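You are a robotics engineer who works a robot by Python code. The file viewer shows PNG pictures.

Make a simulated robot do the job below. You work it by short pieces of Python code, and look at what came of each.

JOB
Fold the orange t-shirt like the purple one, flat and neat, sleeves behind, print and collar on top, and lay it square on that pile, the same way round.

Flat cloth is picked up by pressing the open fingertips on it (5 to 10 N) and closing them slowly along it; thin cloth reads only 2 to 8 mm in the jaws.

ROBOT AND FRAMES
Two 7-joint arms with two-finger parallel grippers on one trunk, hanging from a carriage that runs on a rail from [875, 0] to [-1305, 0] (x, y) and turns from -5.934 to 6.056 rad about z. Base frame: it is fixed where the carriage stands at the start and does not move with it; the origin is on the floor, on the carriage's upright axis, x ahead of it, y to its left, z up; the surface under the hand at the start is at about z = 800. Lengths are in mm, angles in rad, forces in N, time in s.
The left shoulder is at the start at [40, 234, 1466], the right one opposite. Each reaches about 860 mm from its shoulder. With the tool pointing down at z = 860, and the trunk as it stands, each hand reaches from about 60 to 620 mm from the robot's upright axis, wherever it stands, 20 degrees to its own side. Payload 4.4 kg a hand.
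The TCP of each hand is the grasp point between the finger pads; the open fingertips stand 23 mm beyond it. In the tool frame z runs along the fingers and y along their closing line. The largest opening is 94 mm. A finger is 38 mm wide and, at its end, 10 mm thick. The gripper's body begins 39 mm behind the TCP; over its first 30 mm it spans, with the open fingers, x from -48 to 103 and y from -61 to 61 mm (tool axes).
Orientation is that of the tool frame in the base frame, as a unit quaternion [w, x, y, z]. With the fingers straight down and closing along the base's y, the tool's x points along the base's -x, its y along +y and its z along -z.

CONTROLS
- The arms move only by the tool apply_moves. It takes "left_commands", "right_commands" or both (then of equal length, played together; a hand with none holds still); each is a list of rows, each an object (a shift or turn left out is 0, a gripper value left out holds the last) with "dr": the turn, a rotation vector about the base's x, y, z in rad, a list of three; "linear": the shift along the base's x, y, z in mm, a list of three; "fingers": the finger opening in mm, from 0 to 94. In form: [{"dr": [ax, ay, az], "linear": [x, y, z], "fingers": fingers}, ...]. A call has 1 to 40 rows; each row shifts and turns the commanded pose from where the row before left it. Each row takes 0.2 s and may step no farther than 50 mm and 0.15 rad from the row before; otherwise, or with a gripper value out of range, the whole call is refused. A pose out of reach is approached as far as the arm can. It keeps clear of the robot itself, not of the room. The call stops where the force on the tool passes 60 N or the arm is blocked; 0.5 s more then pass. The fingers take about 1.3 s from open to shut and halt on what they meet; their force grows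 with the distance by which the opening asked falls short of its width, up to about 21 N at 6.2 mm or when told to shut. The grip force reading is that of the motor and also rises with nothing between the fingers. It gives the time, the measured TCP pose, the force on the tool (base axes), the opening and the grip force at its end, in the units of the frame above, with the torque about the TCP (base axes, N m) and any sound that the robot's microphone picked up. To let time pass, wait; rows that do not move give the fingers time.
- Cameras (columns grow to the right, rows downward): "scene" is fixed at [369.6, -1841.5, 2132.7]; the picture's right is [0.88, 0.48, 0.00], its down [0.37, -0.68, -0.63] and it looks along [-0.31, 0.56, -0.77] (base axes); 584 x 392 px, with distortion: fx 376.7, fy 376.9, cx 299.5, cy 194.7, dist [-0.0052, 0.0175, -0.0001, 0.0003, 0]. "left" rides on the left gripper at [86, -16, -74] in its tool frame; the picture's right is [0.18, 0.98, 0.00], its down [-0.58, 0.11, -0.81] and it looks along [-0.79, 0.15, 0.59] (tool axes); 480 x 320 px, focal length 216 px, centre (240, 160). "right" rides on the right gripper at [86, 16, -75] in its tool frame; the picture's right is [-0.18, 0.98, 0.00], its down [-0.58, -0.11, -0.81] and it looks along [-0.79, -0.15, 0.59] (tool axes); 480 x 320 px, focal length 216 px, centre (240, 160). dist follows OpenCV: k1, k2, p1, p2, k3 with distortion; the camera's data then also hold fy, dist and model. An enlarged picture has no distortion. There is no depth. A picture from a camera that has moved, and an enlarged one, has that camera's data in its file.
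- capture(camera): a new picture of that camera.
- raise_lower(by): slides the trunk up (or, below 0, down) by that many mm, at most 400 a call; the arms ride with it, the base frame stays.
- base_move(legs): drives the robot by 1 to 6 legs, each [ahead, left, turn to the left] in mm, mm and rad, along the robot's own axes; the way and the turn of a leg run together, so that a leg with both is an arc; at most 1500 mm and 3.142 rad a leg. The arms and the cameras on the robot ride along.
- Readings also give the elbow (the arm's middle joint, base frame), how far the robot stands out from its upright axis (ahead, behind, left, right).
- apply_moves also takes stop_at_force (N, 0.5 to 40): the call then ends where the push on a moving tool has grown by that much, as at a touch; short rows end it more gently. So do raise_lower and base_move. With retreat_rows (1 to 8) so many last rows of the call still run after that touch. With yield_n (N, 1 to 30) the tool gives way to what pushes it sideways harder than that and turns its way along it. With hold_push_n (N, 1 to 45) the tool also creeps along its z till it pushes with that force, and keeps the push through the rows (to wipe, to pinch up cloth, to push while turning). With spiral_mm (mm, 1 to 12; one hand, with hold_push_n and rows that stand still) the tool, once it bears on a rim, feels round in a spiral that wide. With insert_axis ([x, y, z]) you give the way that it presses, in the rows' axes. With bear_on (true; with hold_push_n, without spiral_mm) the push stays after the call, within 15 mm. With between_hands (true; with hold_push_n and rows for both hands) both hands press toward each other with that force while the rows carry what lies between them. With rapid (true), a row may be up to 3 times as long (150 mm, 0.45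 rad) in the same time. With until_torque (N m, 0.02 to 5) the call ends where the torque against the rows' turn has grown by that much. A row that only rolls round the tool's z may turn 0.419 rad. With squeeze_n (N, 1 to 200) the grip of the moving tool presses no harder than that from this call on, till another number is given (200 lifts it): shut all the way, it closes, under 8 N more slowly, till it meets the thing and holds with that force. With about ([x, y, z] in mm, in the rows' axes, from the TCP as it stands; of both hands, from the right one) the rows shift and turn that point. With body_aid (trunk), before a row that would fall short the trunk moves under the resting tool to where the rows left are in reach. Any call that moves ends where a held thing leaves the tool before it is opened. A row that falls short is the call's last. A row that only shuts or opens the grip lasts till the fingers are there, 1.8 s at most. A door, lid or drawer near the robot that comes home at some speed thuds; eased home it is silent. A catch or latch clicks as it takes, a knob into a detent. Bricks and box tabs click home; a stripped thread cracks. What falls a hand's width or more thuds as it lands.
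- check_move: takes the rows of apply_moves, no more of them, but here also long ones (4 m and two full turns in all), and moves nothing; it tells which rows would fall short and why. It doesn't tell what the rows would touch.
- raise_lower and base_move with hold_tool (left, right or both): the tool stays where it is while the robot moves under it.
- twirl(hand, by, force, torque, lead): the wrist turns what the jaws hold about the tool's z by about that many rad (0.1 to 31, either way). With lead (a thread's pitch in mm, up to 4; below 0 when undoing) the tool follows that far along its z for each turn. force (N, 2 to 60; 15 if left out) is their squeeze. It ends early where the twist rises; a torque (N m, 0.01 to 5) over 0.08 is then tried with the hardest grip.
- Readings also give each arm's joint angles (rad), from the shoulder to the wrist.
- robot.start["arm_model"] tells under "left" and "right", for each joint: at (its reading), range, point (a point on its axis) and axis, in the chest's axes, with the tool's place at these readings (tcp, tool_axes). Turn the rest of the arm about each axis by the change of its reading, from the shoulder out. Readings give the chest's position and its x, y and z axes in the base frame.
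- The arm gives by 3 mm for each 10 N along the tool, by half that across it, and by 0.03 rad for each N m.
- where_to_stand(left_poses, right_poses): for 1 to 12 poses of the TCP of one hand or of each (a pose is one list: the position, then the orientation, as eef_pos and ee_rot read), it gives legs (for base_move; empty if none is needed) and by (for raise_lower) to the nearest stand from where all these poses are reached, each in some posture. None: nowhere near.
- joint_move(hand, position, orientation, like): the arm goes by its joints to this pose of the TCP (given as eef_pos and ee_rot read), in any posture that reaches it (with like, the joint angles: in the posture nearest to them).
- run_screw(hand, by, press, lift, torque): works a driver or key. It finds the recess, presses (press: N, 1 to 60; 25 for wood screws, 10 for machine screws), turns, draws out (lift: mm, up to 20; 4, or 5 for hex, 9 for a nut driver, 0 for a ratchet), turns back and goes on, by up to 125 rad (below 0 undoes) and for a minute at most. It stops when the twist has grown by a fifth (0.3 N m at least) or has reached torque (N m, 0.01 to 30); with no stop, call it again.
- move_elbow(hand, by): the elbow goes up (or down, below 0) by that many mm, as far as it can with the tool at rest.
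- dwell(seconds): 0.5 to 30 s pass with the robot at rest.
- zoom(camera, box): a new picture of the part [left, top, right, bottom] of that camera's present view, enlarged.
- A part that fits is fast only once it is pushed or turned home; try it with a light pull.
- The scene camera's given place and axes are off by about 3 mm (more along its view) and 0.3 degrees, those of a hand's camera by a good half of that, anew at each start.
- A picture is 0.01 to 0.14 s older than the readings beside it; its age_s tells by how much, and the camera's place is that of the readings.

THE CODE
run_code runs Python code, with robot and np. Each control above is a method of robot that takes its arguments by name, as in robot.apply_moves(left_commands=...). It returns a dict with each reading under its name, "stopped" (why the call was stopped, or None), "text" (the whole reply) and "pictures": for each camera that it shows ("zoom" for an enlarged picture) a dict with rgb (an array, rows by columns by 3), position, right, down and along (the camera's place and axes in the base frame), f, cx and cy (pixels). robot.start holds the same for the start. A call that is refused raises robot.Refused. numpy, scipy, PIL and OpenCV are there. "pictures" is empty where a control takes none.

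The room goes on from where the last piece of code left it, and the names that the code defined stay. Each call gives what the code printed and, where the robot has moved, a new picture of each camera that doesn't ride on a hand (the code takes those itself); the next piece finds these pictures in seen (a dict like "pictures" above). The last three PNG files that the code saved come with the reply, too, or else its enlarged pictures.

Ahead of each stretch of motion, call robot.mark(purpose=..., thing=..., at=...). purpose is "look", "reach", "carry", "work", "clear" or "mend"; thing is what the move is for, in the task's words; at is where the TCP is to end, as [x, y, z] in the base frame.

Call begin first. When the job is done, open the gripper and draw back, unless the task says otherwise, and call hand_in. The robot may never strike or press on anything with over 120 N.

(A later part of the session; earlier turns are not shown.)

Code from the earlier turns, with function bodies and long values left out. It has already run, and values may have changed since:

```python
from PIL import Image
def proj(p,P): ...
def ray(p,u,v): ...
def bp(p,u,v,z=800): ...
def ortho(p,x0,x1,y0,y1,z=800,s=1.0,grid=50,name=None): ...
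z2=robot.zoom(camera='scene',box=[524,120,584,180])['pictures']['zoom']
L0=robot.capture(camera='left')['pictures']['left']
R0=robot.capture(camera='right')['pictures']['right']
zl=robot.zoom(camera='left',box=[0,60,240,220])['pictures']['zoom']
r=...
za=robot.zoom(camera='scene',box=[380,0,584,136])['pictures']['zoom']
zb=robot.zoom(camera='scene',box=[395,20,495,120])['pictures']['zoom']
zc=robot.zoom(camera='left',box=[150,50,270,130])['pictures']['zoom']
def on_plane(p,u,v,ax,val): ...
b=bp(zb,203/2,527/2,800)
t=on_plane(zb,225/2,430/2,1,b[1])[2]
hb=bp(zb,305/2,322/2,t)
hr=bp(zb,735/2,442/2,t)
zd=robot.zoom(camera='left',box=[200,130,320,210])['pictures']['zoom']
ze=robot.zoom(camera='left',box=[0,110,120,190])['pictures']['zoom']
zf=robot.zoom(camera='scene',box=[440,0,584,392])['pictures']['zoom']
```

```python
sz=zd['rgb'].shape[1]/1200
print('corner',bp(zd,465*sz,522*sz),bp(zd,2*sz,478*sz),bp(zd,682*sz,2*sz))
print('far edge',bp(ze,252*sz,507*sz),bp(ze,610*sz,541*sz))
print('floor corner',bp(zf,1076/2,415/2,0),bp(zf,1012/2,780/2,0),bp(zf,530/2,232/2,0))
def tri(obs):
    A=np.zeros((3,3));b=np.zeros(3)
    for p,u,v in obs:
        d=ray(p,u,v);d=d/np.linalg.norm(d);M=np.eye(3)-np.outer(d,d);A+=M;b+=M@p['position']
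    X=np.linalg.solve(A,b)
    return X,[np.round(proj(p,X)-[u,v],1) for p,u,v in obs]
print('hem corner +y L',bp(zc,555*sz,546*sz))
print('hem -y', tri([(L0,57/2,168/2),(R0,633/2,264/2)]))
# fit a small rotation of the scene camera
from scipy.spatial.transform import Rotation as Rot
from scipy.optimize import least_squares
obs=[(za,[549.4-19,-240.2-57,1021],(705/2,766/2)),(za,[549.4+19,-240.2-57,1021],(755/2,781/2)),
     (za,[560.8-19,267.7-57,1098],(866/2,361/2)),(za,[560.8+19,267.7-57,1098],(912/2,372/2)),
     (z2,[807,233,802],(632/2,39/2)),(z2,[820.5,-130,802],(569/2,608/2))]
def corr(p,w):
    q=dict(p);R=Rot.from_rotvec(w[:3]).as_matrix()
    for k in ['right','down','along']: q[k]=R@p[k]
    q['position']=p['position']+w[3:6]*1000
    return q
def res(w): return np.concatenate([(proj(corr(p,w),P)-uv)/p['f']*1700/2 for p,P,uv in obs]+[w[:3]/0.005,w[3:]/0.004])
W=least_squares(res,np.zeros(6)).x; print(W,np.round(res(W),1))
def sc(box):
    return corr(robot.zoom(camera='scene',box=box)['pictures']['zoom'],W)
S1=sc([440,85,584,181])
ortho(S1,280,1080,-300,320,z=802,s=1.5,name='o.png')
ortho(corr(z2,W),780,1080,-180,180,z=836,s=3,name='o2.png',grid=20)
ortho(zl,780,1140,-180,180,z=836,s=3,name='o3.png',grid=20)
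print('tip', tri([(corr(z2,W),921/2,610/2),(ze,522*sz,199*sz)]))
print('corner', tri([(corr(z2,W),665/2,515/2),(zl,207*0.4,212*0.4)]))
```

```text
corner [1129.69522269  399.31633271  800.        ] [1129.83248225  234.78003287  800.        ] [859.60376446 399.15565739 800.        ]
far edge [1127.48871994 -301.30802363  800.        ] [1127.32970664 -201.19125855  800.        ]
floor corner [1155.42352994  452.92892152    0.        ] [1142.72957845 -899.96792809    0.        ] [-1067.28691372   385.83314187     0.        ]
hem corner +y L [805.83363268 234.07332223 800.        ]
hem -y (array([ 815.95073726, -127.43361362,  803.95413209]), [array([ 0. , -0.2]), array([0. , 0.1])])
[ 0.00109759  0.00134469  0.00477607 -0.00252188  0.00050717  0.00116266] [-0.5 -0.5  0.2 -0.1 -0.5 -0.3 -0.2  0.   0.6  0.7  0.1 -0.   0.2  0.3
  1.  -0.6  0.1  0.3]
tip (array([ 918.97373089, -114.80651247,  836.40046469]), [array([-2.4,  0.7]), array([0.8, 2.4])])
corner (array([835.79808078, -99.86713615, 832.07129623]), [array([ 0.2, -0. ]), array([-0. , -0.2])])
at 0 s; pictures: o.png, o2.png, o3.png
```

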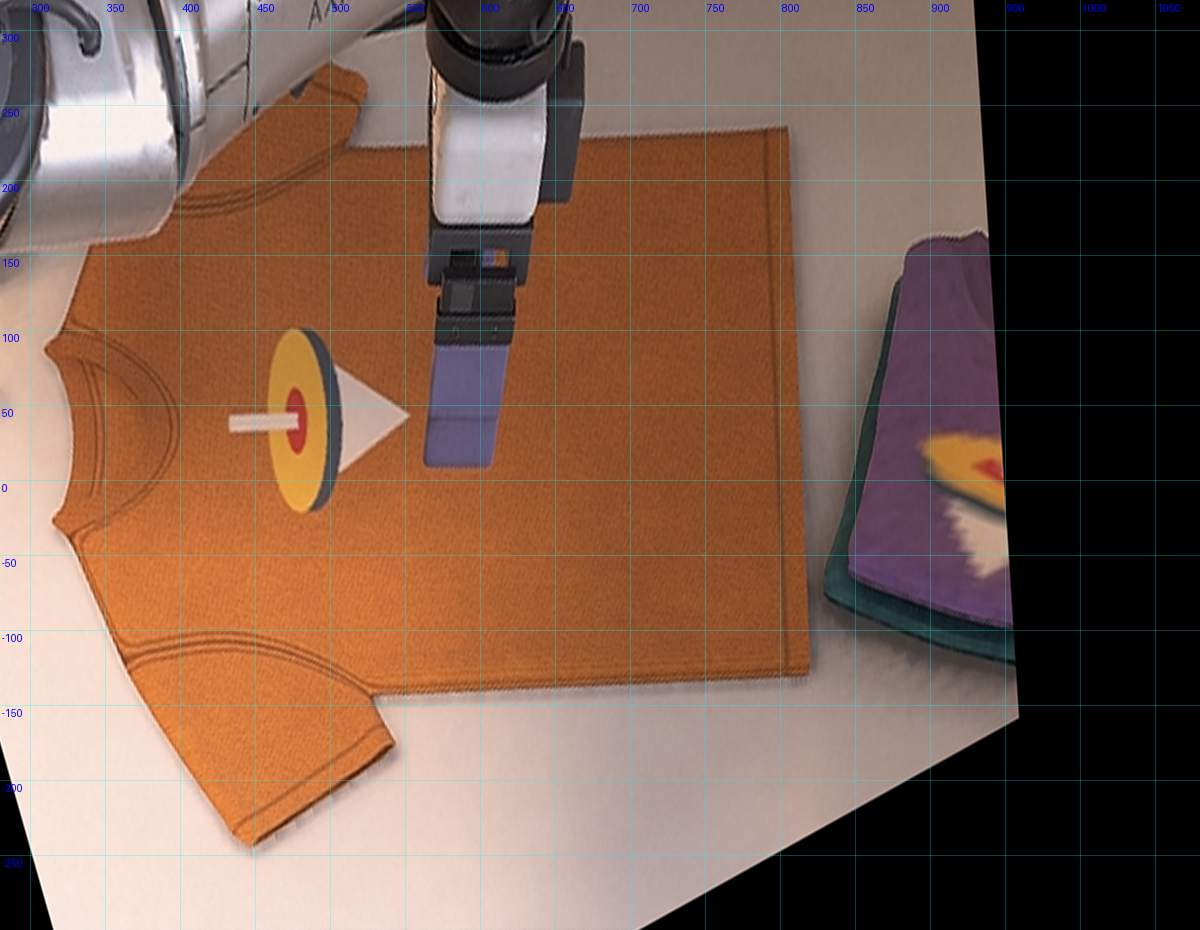

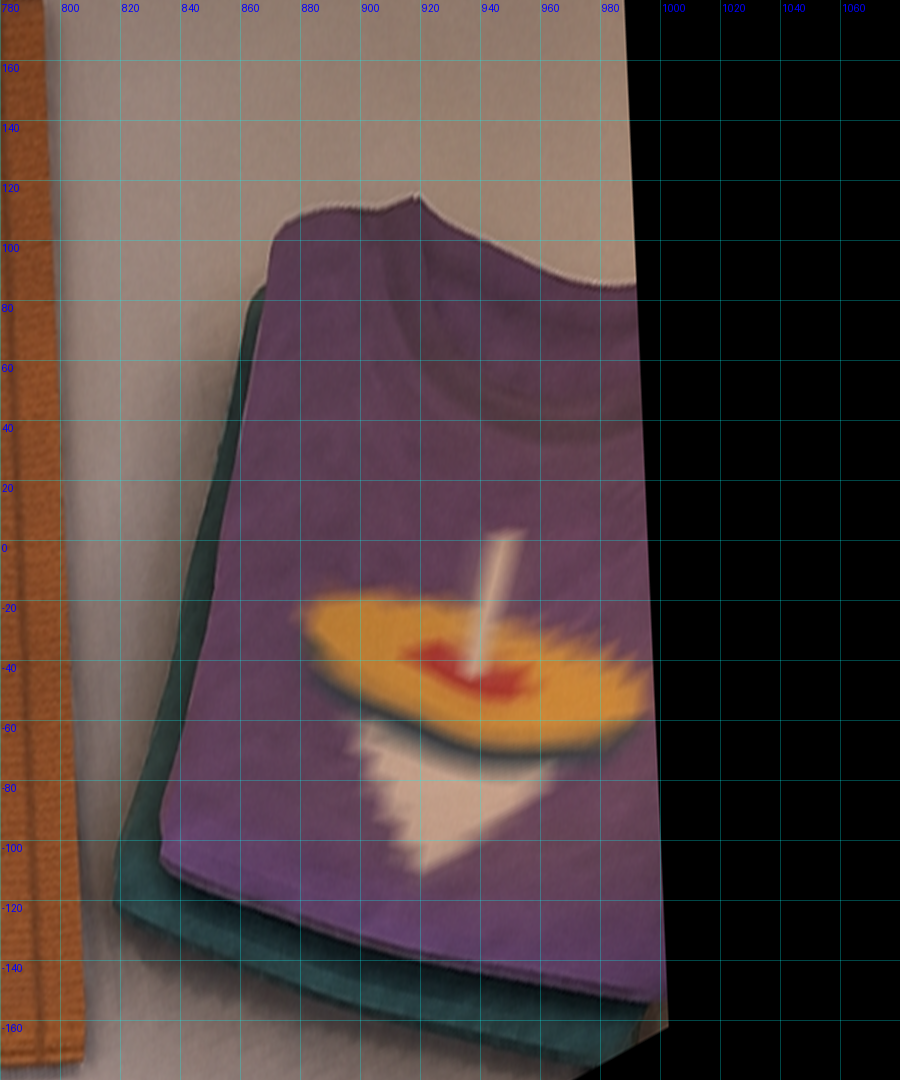

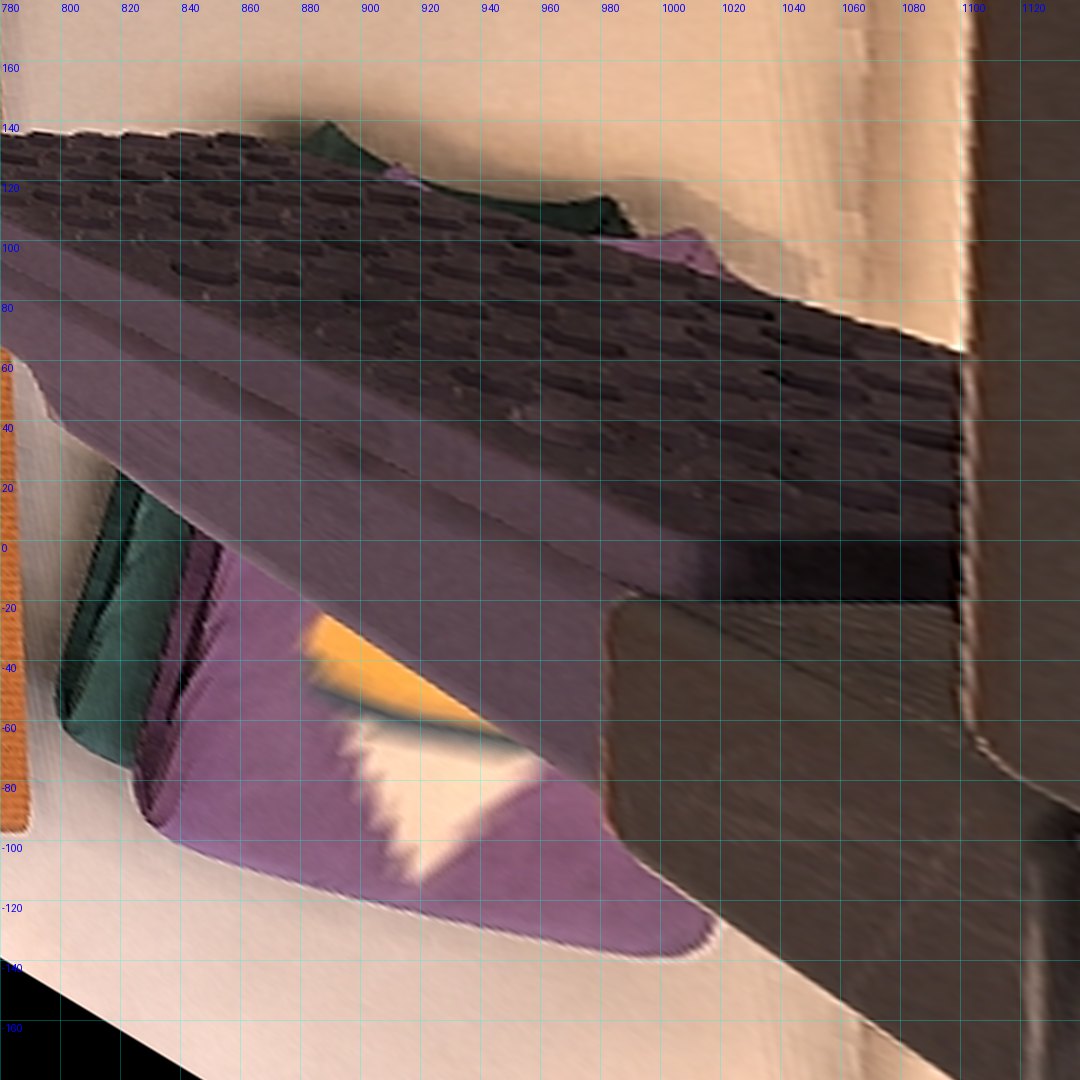

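```python
AM=robot.start['arm_model']
def fk(hand,q):
    m=AM[hand]; R=np.eye(3); t=np.zeros(3); pts=[]
    for i in range(7):
        p=np.array(m['point'][i]); a=np.array(m['axis'][i]); a=a/np.linalg.norm(a)
        pts.append(R@p+t)
        Ri=Rot.from_rotvec(a*(q[i]-m['at'][i])).as_matrix()
        t=R@(p-Ri@p)+t; R=R@Ri
    return R@np.array(m['tcp'])+t, R@np.array(m['tool_axes']).T, np.array(pts)
def Rz(a): return Rot.from_rotvec([0,0,a]).as_matrix()
def Rdown(yaw):  # tool x points along yaw
    return Rz(yaw)@np.diag([1.,-1,-1])
def swivel(hand,pts):
    S,E,Wr=pts[1],pts[3],pts[5]; a=(Wr-S)/np.linalg.norm(Wr-S)
    o=np.array([0,1.,0])*(1 if hand=='left' else -1); o=o-a*(o@a); o/=np.linalg.norm(o)
    b=np.cross(a,o)*(-1 if hand=='left' else 1); e=E-S
    return np.arctan2(e@o,e@b)
for h in AM: print(h,np.degrees(swivel(h,fk(h,AM[h]['at'])[2])))
def ik(hand,P,R,base,psi,q0=None):
    x0,hd,zc=base; Rb=Rz(hd); Pl=Rb.T@(np.array(P)-[x0,0,zc]); Rl=Rb.T@R
    rg=np.array(AM[hand]['range'])
    def f(q):
        p,r,pts=fk(hand,q)
        return np.r_[(p-Pl)/100,Rot.from_matrix(r@Rl.T).as_rotvec(),0.3*(swivel(hand,pts)-psi)]
    best=None
    for j7 in ([-2,0,2] if q0 is None else [q0[6]]):
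        qq=np.array([0,0.4,-0.3,1.5,0.3,-1.0,j7]) if q0 is None else np.clip(q0,rg[:,0]+1e-3,rg[:,1]-1e-3)
        s=least_squares(f,qq,bounds=(rg[:,0],rg[:,1]))
        if best is None or s.cost<best.cost: best=s
    pts=fk(hand,best.x)[2]@Rb.T+[x0,0,zc]
    return best.x,best.cost,pts
np.set_printoptions(suppress=True,precision=2,linewidth=160)
B=(490,-np.pi/2,1546)
for h,x in [('left',786),('right',355)]:
  for y,zz in [(137,825),(-30,1030),(-55,825),(137,1030)]:
    for psi in [15,40,65]:
        q,c,pts=ik(h,[x,y,zz],Rdown(0.044),B,np.radians(psi))
        print(h,y,zz,psi,q,'%.4f'%c,pts[3].round())
```

```text
left 18.94165107509122
right 56.31378906968698
left 137 825 15 [-0.92  0.24 -0.15  1.33  0.05 -0.4  -1.29] 0.0000 [ 807.  231. 1299.]
left 137 825 40 [-0.83  0.47 -0.54  1.33 -0.29 -0.43 -0.57] 0.0000 [ 880.  193. 1295.]
left 137 825 65 [-0.62  0.65 -1.01  1.33 -0.47 -0.54  0.  ] 0.0000 [ 930.  129. 1280.]
left -30 1030 15 [-1.06  0.31  0.01  2.25  0.17 -1.18 -1.32] 0.0000 [ 840.  255. 1343.]
left -30 1030 40 [-1.01  0.68 -0.25  2.25  0.13 -1.12 -0.87] 0.0000 [ 953.  194. 1361.]
left -30 1030 65 [-0.76  1.01 -0.68  2.25  0.05 -1.08 -0.41] 0.0000 [1030.   91. 1372.]
left -55 825 15 [-0.65  0.25 -0.14  1.47  0.16 -0.8  -1.38] 0.0000 [ 813.  154. 1237.]
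left -55 825 40 [-0.55  0.51 -0.51  1.47  0.15 -0.75 -0.94] 0.0000 [ 893.  113. 1247.]
left -55 825 65 [-0.33  0.71 -0.99  1.47  0.11 -0.71 -0.47] 0.0000 [ 948.   41. 1255.]
left 137 1030 15 [-1.15  0.9  -0.67  2.12 -0.41 -0.89 -0.22] 0.0293 [1005.  177. 1422.]
left 137 1030 40 [-1.15  0.91 -0.68  2.12 -0.43 -0.87 -0.19] 0.0064 [1009.  173. 1424.]
left 137 1030 65 [-1.1   0.96 -0.76  2.11 -0.47 -0.88 -0.11] 0.0000 [1018.  158. 1421.]
right 137 825 15 [-0.89  0.01 -0.31  1.31 -0.51 -0.5   2.19] 0.0000 [ 263.  231. 1286.]
right 137 825 40 [-0.77  0.22 -0.68  1.31 -0.56 -0.64  2.64] 0.0000 [ 192.  199. 1263.]
right 137 825 65 [-0.57  0.38 -1.1   1.31 -0.5  -0.79  3.  ] 0.0000 [ 144.  142. 1237.]
right -30 1030 15 [-0.97  0.06 -0.37  2.23 -0.28 -1.29  1.87] 0.0000 [ 244.  253. 1311.]
right -30 1030 40 [-0.79  0.38 -0.65  2.23 -0.23 -1.39  2.28] 0.0000 [ 134.  195. 1279.]
right -30 1030 65 [-0.48  0.62 -1.05  2.23 -0.14 -1.47  2.69] 0.0000 [  59.   94. 1255.]
right -55 825 15 [-0.61  0.02 -0.31  1.44 -0.22 -0.86  1.94] 0.0000 [ 258.  151. 1222.]
right -55 825 40 [-0.48  0.26 -0.68  1.44 -0.15 -0.92  2.33] 0.0000 [ 180.  109. 1209.]
right -55 825 65 [-0.26  0.43 -1.1   1.44 -0.06 -0.95  2.7 ] 0.0000 [ 127.   38. 1202.]
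right 137 1030 15 [-1.15  0.39 -0.69  2.09 -0.55 -1.06  2.47] 0.0108 [ 132.  274. 1380.]
right 137 1030 40 [-1.15  0.41 -0.7   2.09 -0.57 -1.04  2.5 ] 0.0002 [ 126.  272. 1381.]
right 137 1030 65 [-0.89  0.6  -1.05  2.09 -0.56 -1.22  2.82] 0.0000 [  66.  202. 1330.]
at 0 s; pictures: none, as the robot has not moved
```

```python
KEYS=['time','left_eef_pos','left_wrist_force','left_width','left_elbow','right_eef_pos','right_wrist_force','right_width','right_elbow','robot x, y, heading','stands out','chest position']
ST=robot.start
def show(r,j=False):
    global ST
    ST=r
    print('stopped:',r['stopped'])
    print(' | '.join(f"{k}: {np.round(r[k],3 if 'heading' in k else 1).tolist()}" for k in KEYS if k in r))
    if j: print(r['left_joint angles'],r['right_joint angles'])
    ex=[k for k in r if k not in robot.start]
    if ex: print({k:r[k] for k in ex})
robot.mark(purpose='reach',thing='orange t-shirt, shoulder and hem of its far side',at=[786,147,823])
r=robot.base_move(legs=[[0,0,-1.572],[0,490,0]]); show(r)
r=robot.raise_lower(by=80); show(r,1)
S1=sc([435,80,584,185])
Image.fromarray(S1['rgb']).resize((1168,784),Image.LANCZOS).save('s.png')
ortho(S1,260,1060,-300,360,z=803,s=1.5,name='o.png')
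```

```text
stopped: None
time: 7.0 | left_eef_pos: [734.3, -570.2, 1121.1] | left_wrist_force: [-1.6, 1.6, 0.6] | left_width: 94.1 | left_elbow: [800.0, -269.0, 1173.0] | right_eef_pos: [227.1, -541.1, 1044.2] | right_wrist_force: [-0.4, 0.0, 1.8] | right_width: 94.1 | right_elbow: [70.0, -255.0, 1223.0] | robot x, y, heading: [486.4, -0.8, -1.606] | stands out: [610.0, 90.0, 390.0, 490.0] | chest position: [486.4, -0.4, 1466.2]
stopped: None
time: 8.6 | left_eef_pos: [734.6, -570.0, 1200.8] | left_wrist_force: [-0.5, -0.3, 0.2] | left_width: 94.1 | left_elbow: [801.0, -270.0, 1252.0] | right_eef_pos: [227.3, -541.3, 1123.6] | right_wrist_force: [0.0, 0.4, 2.2] | right_width: 94.1 | right_elbow: [71.0, -255.0, 1302.0] | robot x, y, heading: [486.8, -0.8, -1.606] | stands out: [610.0, 90.0, 390.0, 490.0] | chest position: [486.7, -0.4, 1545.3]
[0.557, 0.257, -0.22, 1.513, 0.367, -2.005, 0.218] [0.695, 0.541, -0.869, 1.422, 0.84, -1.583, 0.609]
at 9 s; pictures: scene, s.png, o.png
```

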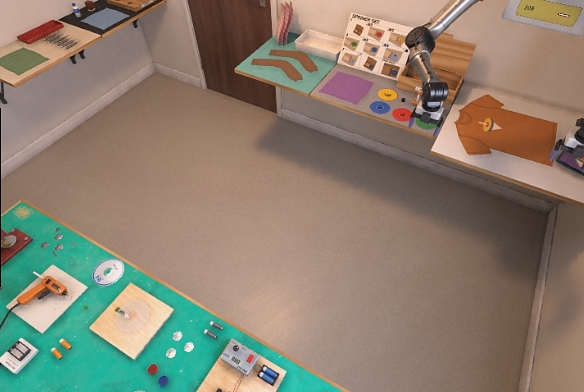

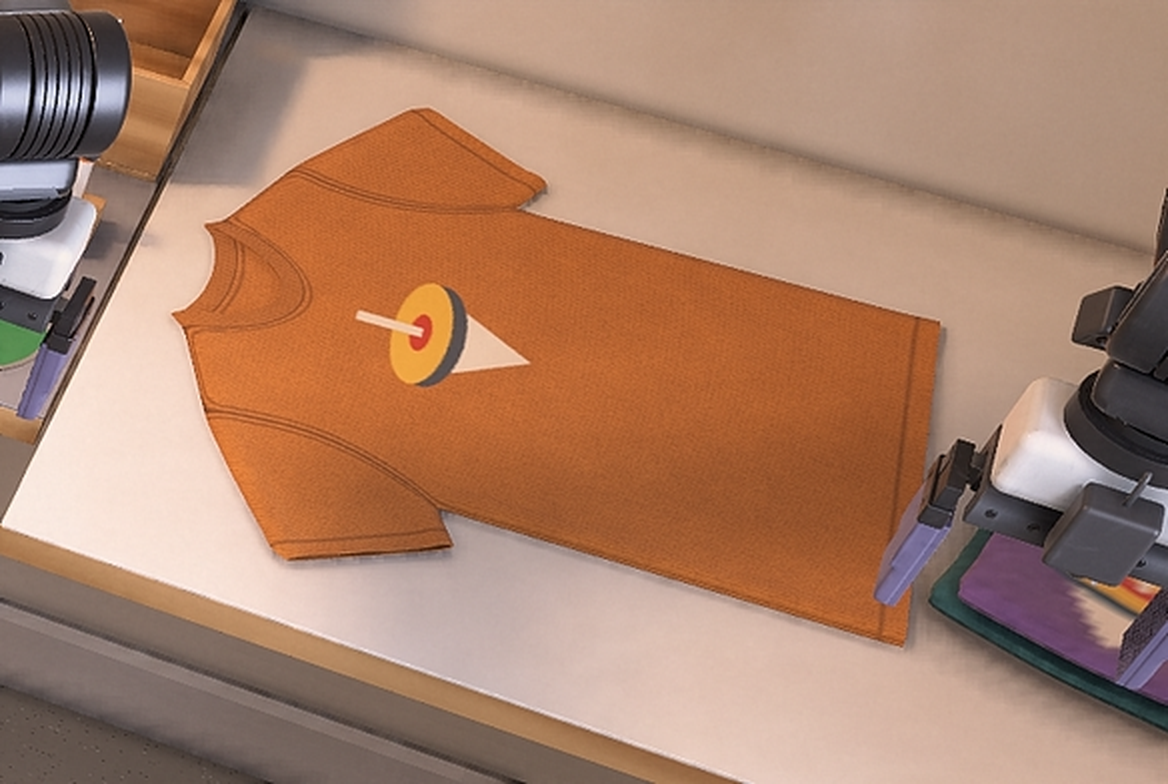

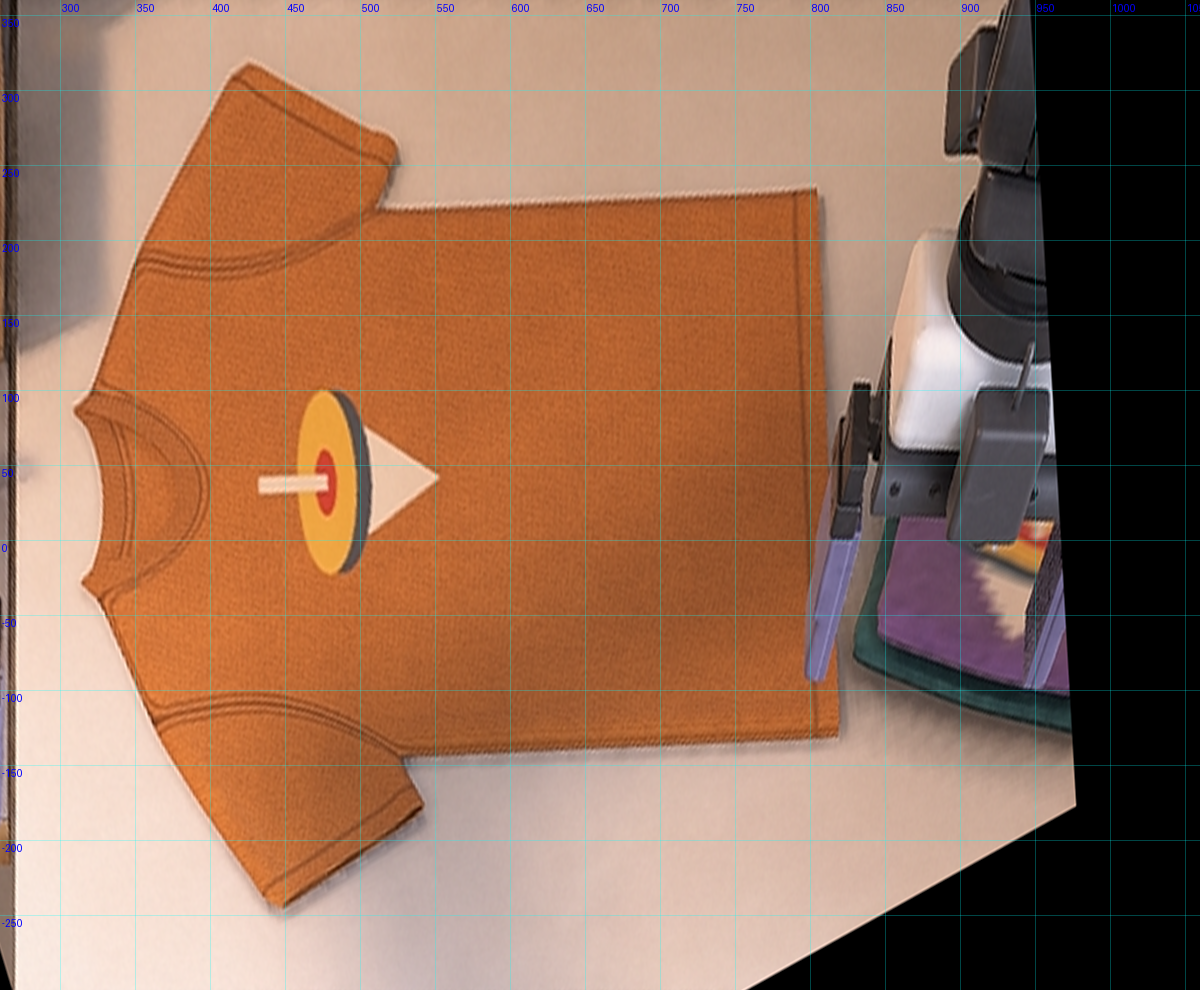

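```python
from scipy.interpolate import PchipInterpolator, CubicSpline
from scipy.spatial.transform import Slerp
def pose(h,r=None):
    r=r or ST; q=r[h+'_ee_rot']
    return np.array(r[h+'_eef_pos'],float),Rot.from_quat([q[1],q[2],q[3],q[0]]).as_matrix()
def rows_from(h,poses,fing=None):
    p,R=pose(h); out=[]
    for i,(P,Q) in enumerate(poses):
        row={'linear':(np.array(P)-p).tolist(),'dr':Rot.from_matrix(Q@R.T).as_rotvec().tolist()}
        if fing is not None and fing[i] is not None: row['fingers']=float(fing[i])
        out.append(row); p,R=np.array(P,float),Q
    return out
def ease(n,k=0.6):
    t=np.arange(1,n+1)/n; return (1-k)*t+k*(3*t*t-2*t**3)
def path(h,vias,Rend,n,rot_span=(0,1),k=0.6):
    p,R=pose(h); P=np.array([p]+[np.array(v,float) for v in vias])
    d=np.r_[0,np.cumsum(np.linalg.norm(np.diff(P,axis=0),axis=1)+1e-6)]; d/=d[-1]
    f=PchipInterpolator(d,P); s=ease(n,k); w=Rot.from_matrix(Rend@R.T).as_rotvec()
    return [(f(x),Rot.from_rotvec(w*np.clip((x-rot_span[0])/(rot_span[1]-rot_span[0]),0,1)).as_matrix()@R) for x in s]
A0=np.radians(2.5); U=np.array([np.cos(A0),np.sin(A0),0]); N=np.array([-np.sin(A0),np.cos(A0),0]); C0=np.array([312.5,29.5,0]); EZ=np.array([0,0,1.])
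def SP(t,s,z): return C0+t*U+s*N+z*EZ
RG=Rdown(A0)
gL=SP(478,96,0); gR=SP(47,96,0); print(gL,gR)
n=24
pl=path('left',[[775,-150,1010],gL+880*EZ],RG,n,(0,0.85)); pr=path('right',[[345,-150,1000],gR+880*EZ],RG,n,(0,0.85))
f=[94-44*min(1,(i+1)/11) for i in range(n)]
rl,rr=rows_from('left',pl,f),rows_from('right',pr,f)
print(max(np.linalg.norm(x['linear']) for x in rl+rr))
print(robot.check_move(left_commands=rl,right_commands=rr)['text'])
```

```text
[785.86 146.26   0.  ] [355.27 127.46   0.  ]
42.522838517283844
every row is in reach
at 9 s; pictures: scene
```

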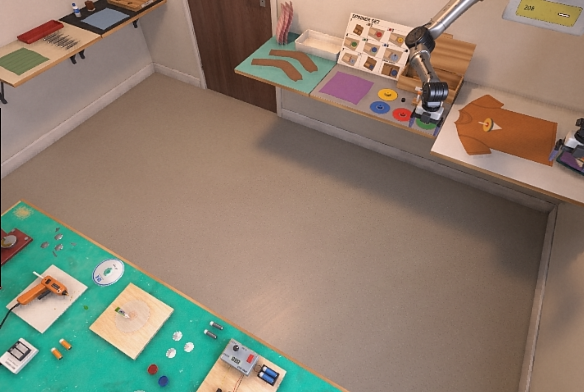

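```python
robot.mark(purpose='reach',thing='orange t-shirt, far fold line at shoulder and hem',at=[786,146,826])
r=robot.apply_moves(left_commands=rl,right_commands=rr); show(r,1)
def hands(name='h.png',sc_=2):
    global HL,HR
    HL=robot.capture(camera='left')['pictures']['left'];HR=robot.capture(camera='right')['pictures']['right']
    im=np.hstack([HL['rgb'],HR['rgb']]); Image.fromarray(im).resize((int(960*sc_*0.8),int(320*sc_*0.8)),Image.LANCZOS).save(name)
def scene(box=[435,70,584,170],name='s.png'):
    global S1
    S1=sc(box); Image.fromarray(S1['rgb']).resize((1168,784),Image.LANCZOS).save(name); return S1
hands(); scene()
a=ortho(HL,640,900,20,280,z=803,s=2.5,grid=20); b=ortho(HR,220,480,0,260,z=803,s=2.5,grid=20)
Image.fromarray(np.hstack([np.array(a),np.array(b)])).save('o.png')
```

```text
stopped: None
time: 14.0 | left_eef_pos: [786.2, 146.4, 880.2] | left_wrist_force: [-1.4, -0.5, 1.1] | left_width: 50.4 | left_elbow: [947.0, 155.0, 1327.0] | right_eef_pos: [355.8, 127.9, 880.9] | right_wrist_force: [0.5, -0.9, 0.8] | right_width: 49.9 | right_elbow: [137.0, 202.0, 1275.0] | robot x, y, heading: [486.8, -0.8, -1.606] | stands out: [270.0, 270.0, 540.0, 440.0] | chest position: [486.7, -0.5, 1545.9]
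[-0.838, 0.688, -0.824, 1.552, -0.48, -0.597, -0.087] [-0.757, 0.396, -0.883, 1.58, -0.487, -0.869, 2.712]
{"left joints allow a turn about the tool's z of": [4.014, -3.84], "right joints allow a turn about the tool's z of": [1.396, -6.283]}
at 14 s; pictures: scene, h.png, s.png, o.png
```

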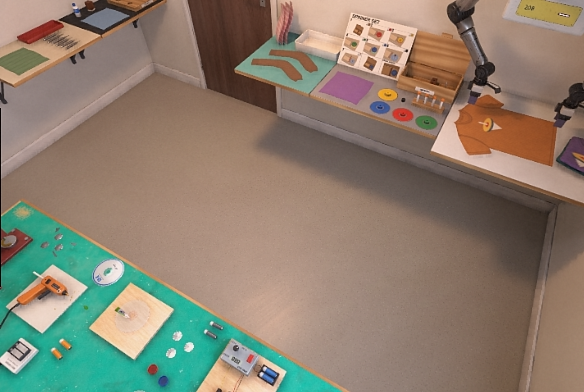

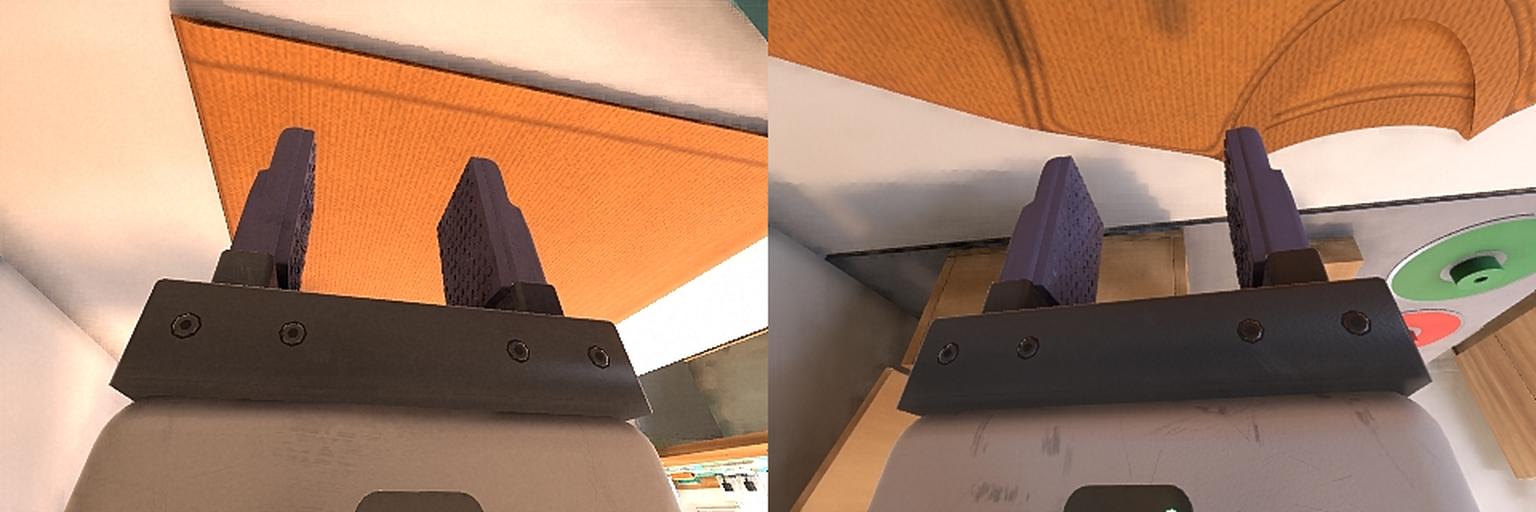

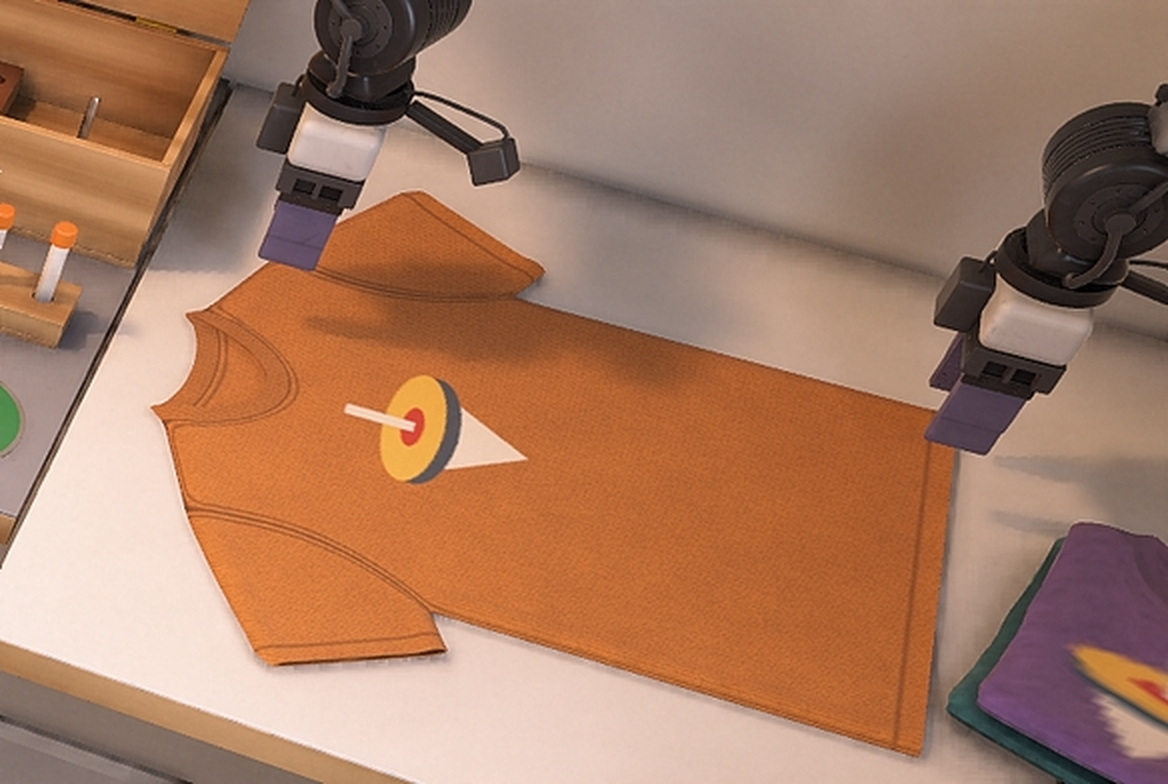

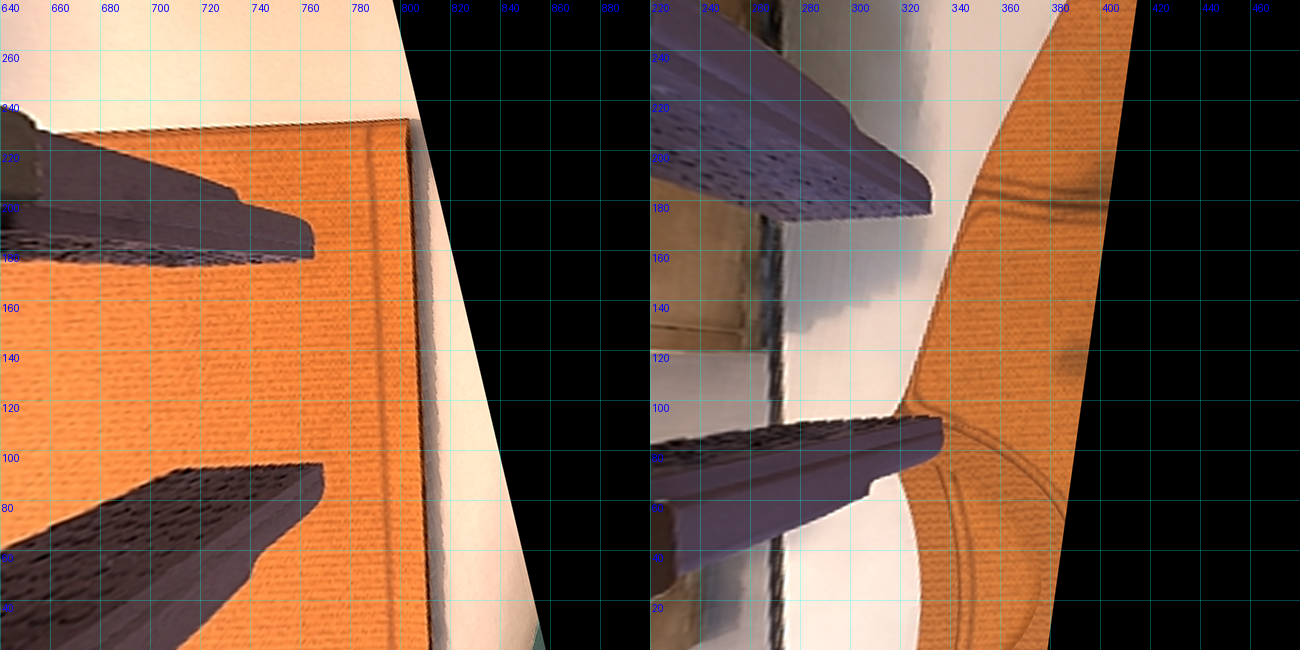

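```python
def zoomh(cam,box,name):
    p=robot.zoom(camera=cam,box=box)['pictures']['zoom']; Image.fromarray(p['rgb']).resize((960,640),Image.LANCZOS).save(name); return p
def both(pl,pr,f=None,**kw):
    r=robot.apply_moves(left_commands=rows_from('left',pl,f),right_commands=rows_from('right',pr,f),**kw); show(r); return r
r=both(path('left',[gL+832*EZ],RG,3),path('right',[gR+832*EZ],RG,3))
r=robot.apply_moves(left_commands=[{}]*4,right_commands=[{}]*4,hold_push_n=7); show(r); print(r['text'])
hands(); zoomh('left',[120,0,360,160],'zl.png')
```

```text
stopped: None
time: 15.0 | left_eef_pos: [785.6, 146.2, 832.2] | left_wrist_force: [-1.6, 2.1, 1.5] | left_width: 50.4 | left_elbow: [917.0, 147.0, 1294.0] | right_eef_pos: [354.6, 128.0, 832.2] | right_wrist_force: [-1.0, -0.1, 1.5] | right_width: 49.9 | right_elbow: [177.0, 199.0, 1259.0] | robot x, y, heading: [486.8, -0.8, -1.606] | stands out: [270.0, 270.0, 510.0, 400.0] | chest position: [486.7, -0.3, 1546.4]
{"left joints allow a turn about the tool's z of": [4.189, -3.84], "right joints allow a turn about the tool's z of": [1.222, -6.283]}
stopped: None
time: 16.2 | left_eef_pos: [785.2, 146.3, 828.4] | left_wrist_force: [-1.2, 1.0, 2.1] | left_width: 50.4 | left_elbow: [914.0, 147.0, 1291.0] | right_eef_pos: [355.4, 127.1, 826.0] | right_wrist_force: [-0.5, -0.7, 2.0] | right_width: 49.9 | right_elbow: [181.0, 196.0, 1256.0] | robot x, y, heading: [486.8, -0.8, -1.606] | stands out: [270.0, 270.0, 500.0, 400.0] | chest position: [486.7, -0.4, 1546.5]
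{'left_mean force': [-0.79, 1.03, 1.33], 'right_mean force': [-1.02, 0.36, 0.24], "left joints allow a turn about the tool's z of": [4.189, -3.84], "right joints allow a turn about the tool's z of": [1.222, -6.283]}
time: 16.2
left_eef_pos: [785.2, 146.3, 828.4]
left_ee_rot: [-0.001, 1.0, 0.02, 0.0]
left_wrist_force: [-1.2, 1.0, 2.1]
left_mean force: [-0.79, 1.03, 1.33]
left_torque: [-0.11, -0.17, 0.04]
left_width: 50.4
left_gripper_force: 0.0
left_joint angles: [-0.735, 0.585, -0.836, 1.316, -0.496, -0.485, -0.089]
left_elbow: [914.0, 147.0, 1291.0]
right_eef_pos: [355.4, 127.1, 826.0]
right_ee_rot: [0.001, 1.0, 0.019, -0.001]
right_wrist_force: [-0.5, -0.7, 2.0]
right_mean force: [-1.02, 0.36, 0.24]
right_torque: [0.07, -0.04, -0.07]
right_width: 49.9
right_gripper_force: 0.0
right_joint angles: [-0.721, 0.265, -0.761, 1.33, -0.515, -0.693, 2.651]
right_elbow: [181.0, 196.0, 1256.0]
left joints allow a turn about the tool's z of: [4.189, -3.84]
right joints allow a turn about the tool's z of: [1.222, -6.283]
trunk travel left (down, up): [-763.0, 7.0]
robot x, y, heading: [486.8, -0.8, -1.606]
stands out: [270.0, 270.0, 500.0, 400.0]
chest position: [486.7, -0.4, 1546.5]
chest axes: [[-0.0351, -0.9994, -0.0001], [0.9994, -0.0351, -0.0001], [0.0001, -0.0001, 1.0]]
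at 16 s; pictures: scene, h.png, zl.png
```

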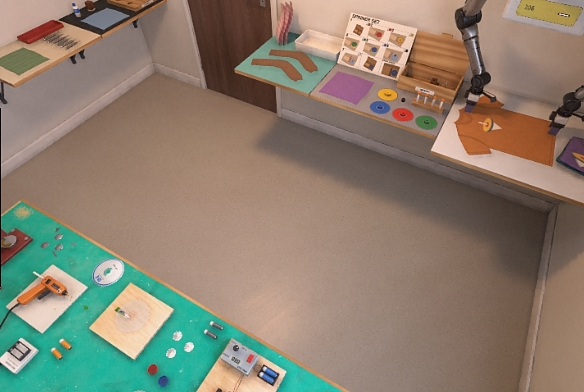

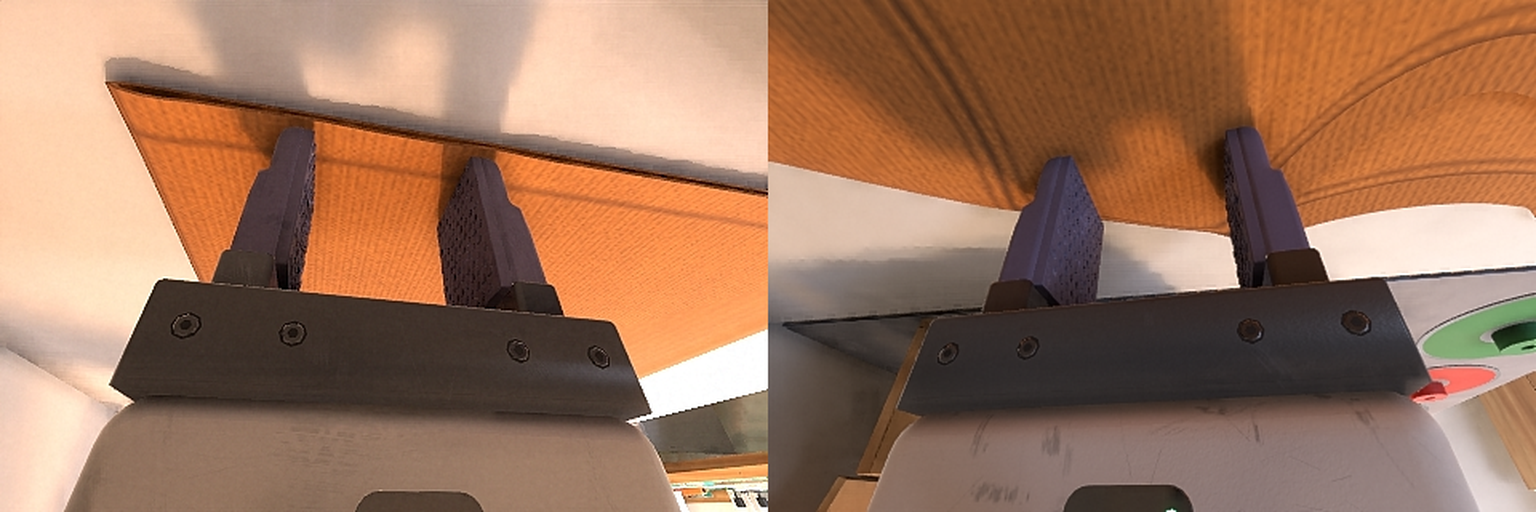

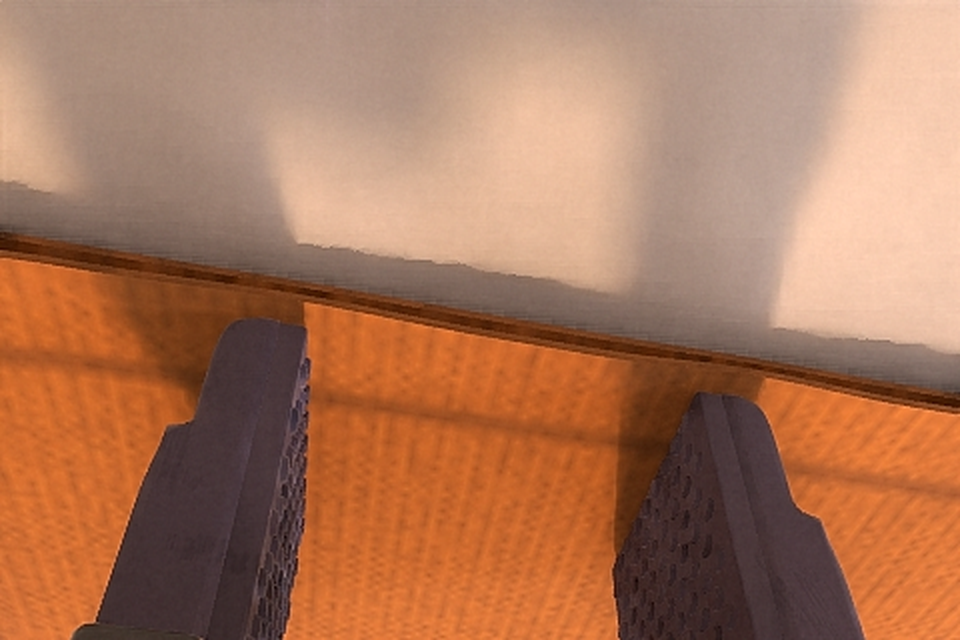

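```python
r=robot.apply_moves(left_commands=[{}]*8,right_commands=[{}]*8,hold_push_n=7); show(r)
zoomh('left',[120,0,360,160],'zl.png')
```

```text
stopped: None
time: 17.9 | left_eef_pos: [785.2, 146.4, 825.7] | left_wrist_force: [-1.7, -0.3, 7.3] | left_width: 50.4 | left_elbow: [911.0, 147.0, 1289.0] | right_eef_pos: [355.5, 127.1, 825.5] | right_wrist_force: [-1.2, -1.8, 7.5] | right_width: 49.9 | right_elbow: [182.0, 196.0, 1256.0] | robot x, y, heading: [486.8, -0.8, -1.606] | stands out: [270.0, 270.0, 500.0, 390.0] | chest position: [486.7, -0.4, 1546.5]
{'left_mean force': [-1.67, 0.21, 4.49], 'right_mean force': [-0.95, -1.38, 6.82], "left joints allow a turn about the tool's z of": [4.189, -3.84], "right joints allow a turn about the tool's z of": [1.222, -6.283]}
at 18 s; pictures: scene, zl.png
```

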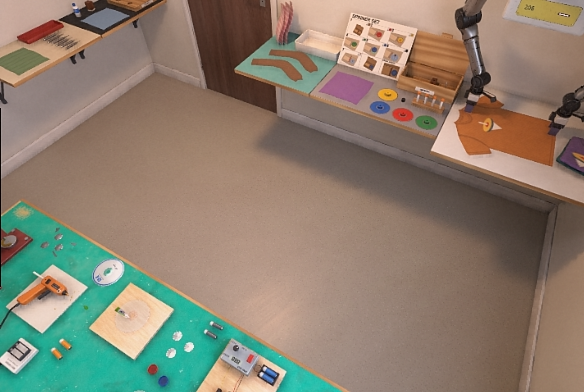

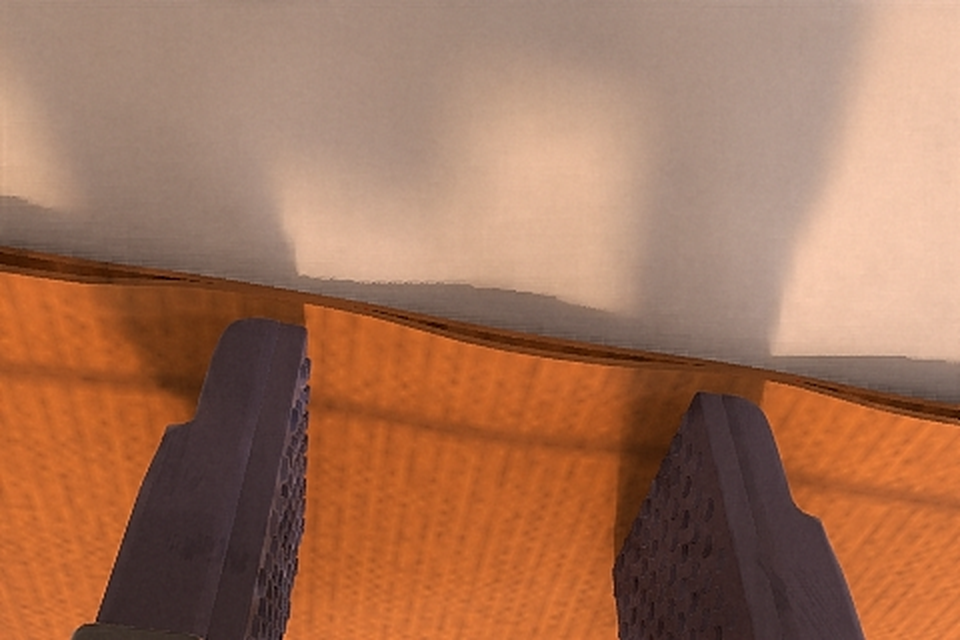

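```python
robot.mark(purpose='work',thing='orange t-shirt, pinch the far fold line',at=[785,146,826])
cl=[{'fingers':w} for w in [45,40,35,30,25,20,15,0]]+[{}]*2
r=robot.apply_moves(left_commands=cl,right_commands=cl,hold_push_n=7); show(r); print(r['left_gripper_force'],r['right_gripper_force'])
hands(); zoomh('left',[120,20,360,180],'zl.png'); scene()
```

```text
stopped: None
time: 27.9 | left_eef_pos: [785.4, 146.6, 825.9] | left_wrist_force: [-1.5, -0.6, 6.8] | left_width: 6.0 | left_elbow: [911.0, 147.0, 1289.0] | right_eef_pos: [355.5, 127.1, 825.8] | right_wrist_force: [-0.3, 2.1, 7.5] | right_width: 4.6 | right_elbow: [181.0, 196.0, 1256.0] | robot x, y, heading: [486.8, -0.8, -1.606] | stands out: [270.0, 270.0, 500.0, 400.0] | chest position: [486.8, -0.3, 1546.5]
{'left_mean force': [-1.82, -0.02, 6.78], 'right_mean force': [-0.33, 0.98, 7.13], "left joints allow a turn about the tool's z of": [4.189, -3.84], "right joints allow a turn about the tool's z of": [1.222, -6.283]}
5.4 20.7
at 28 s; pictures: scene, h.png, zl.png, s.png
```

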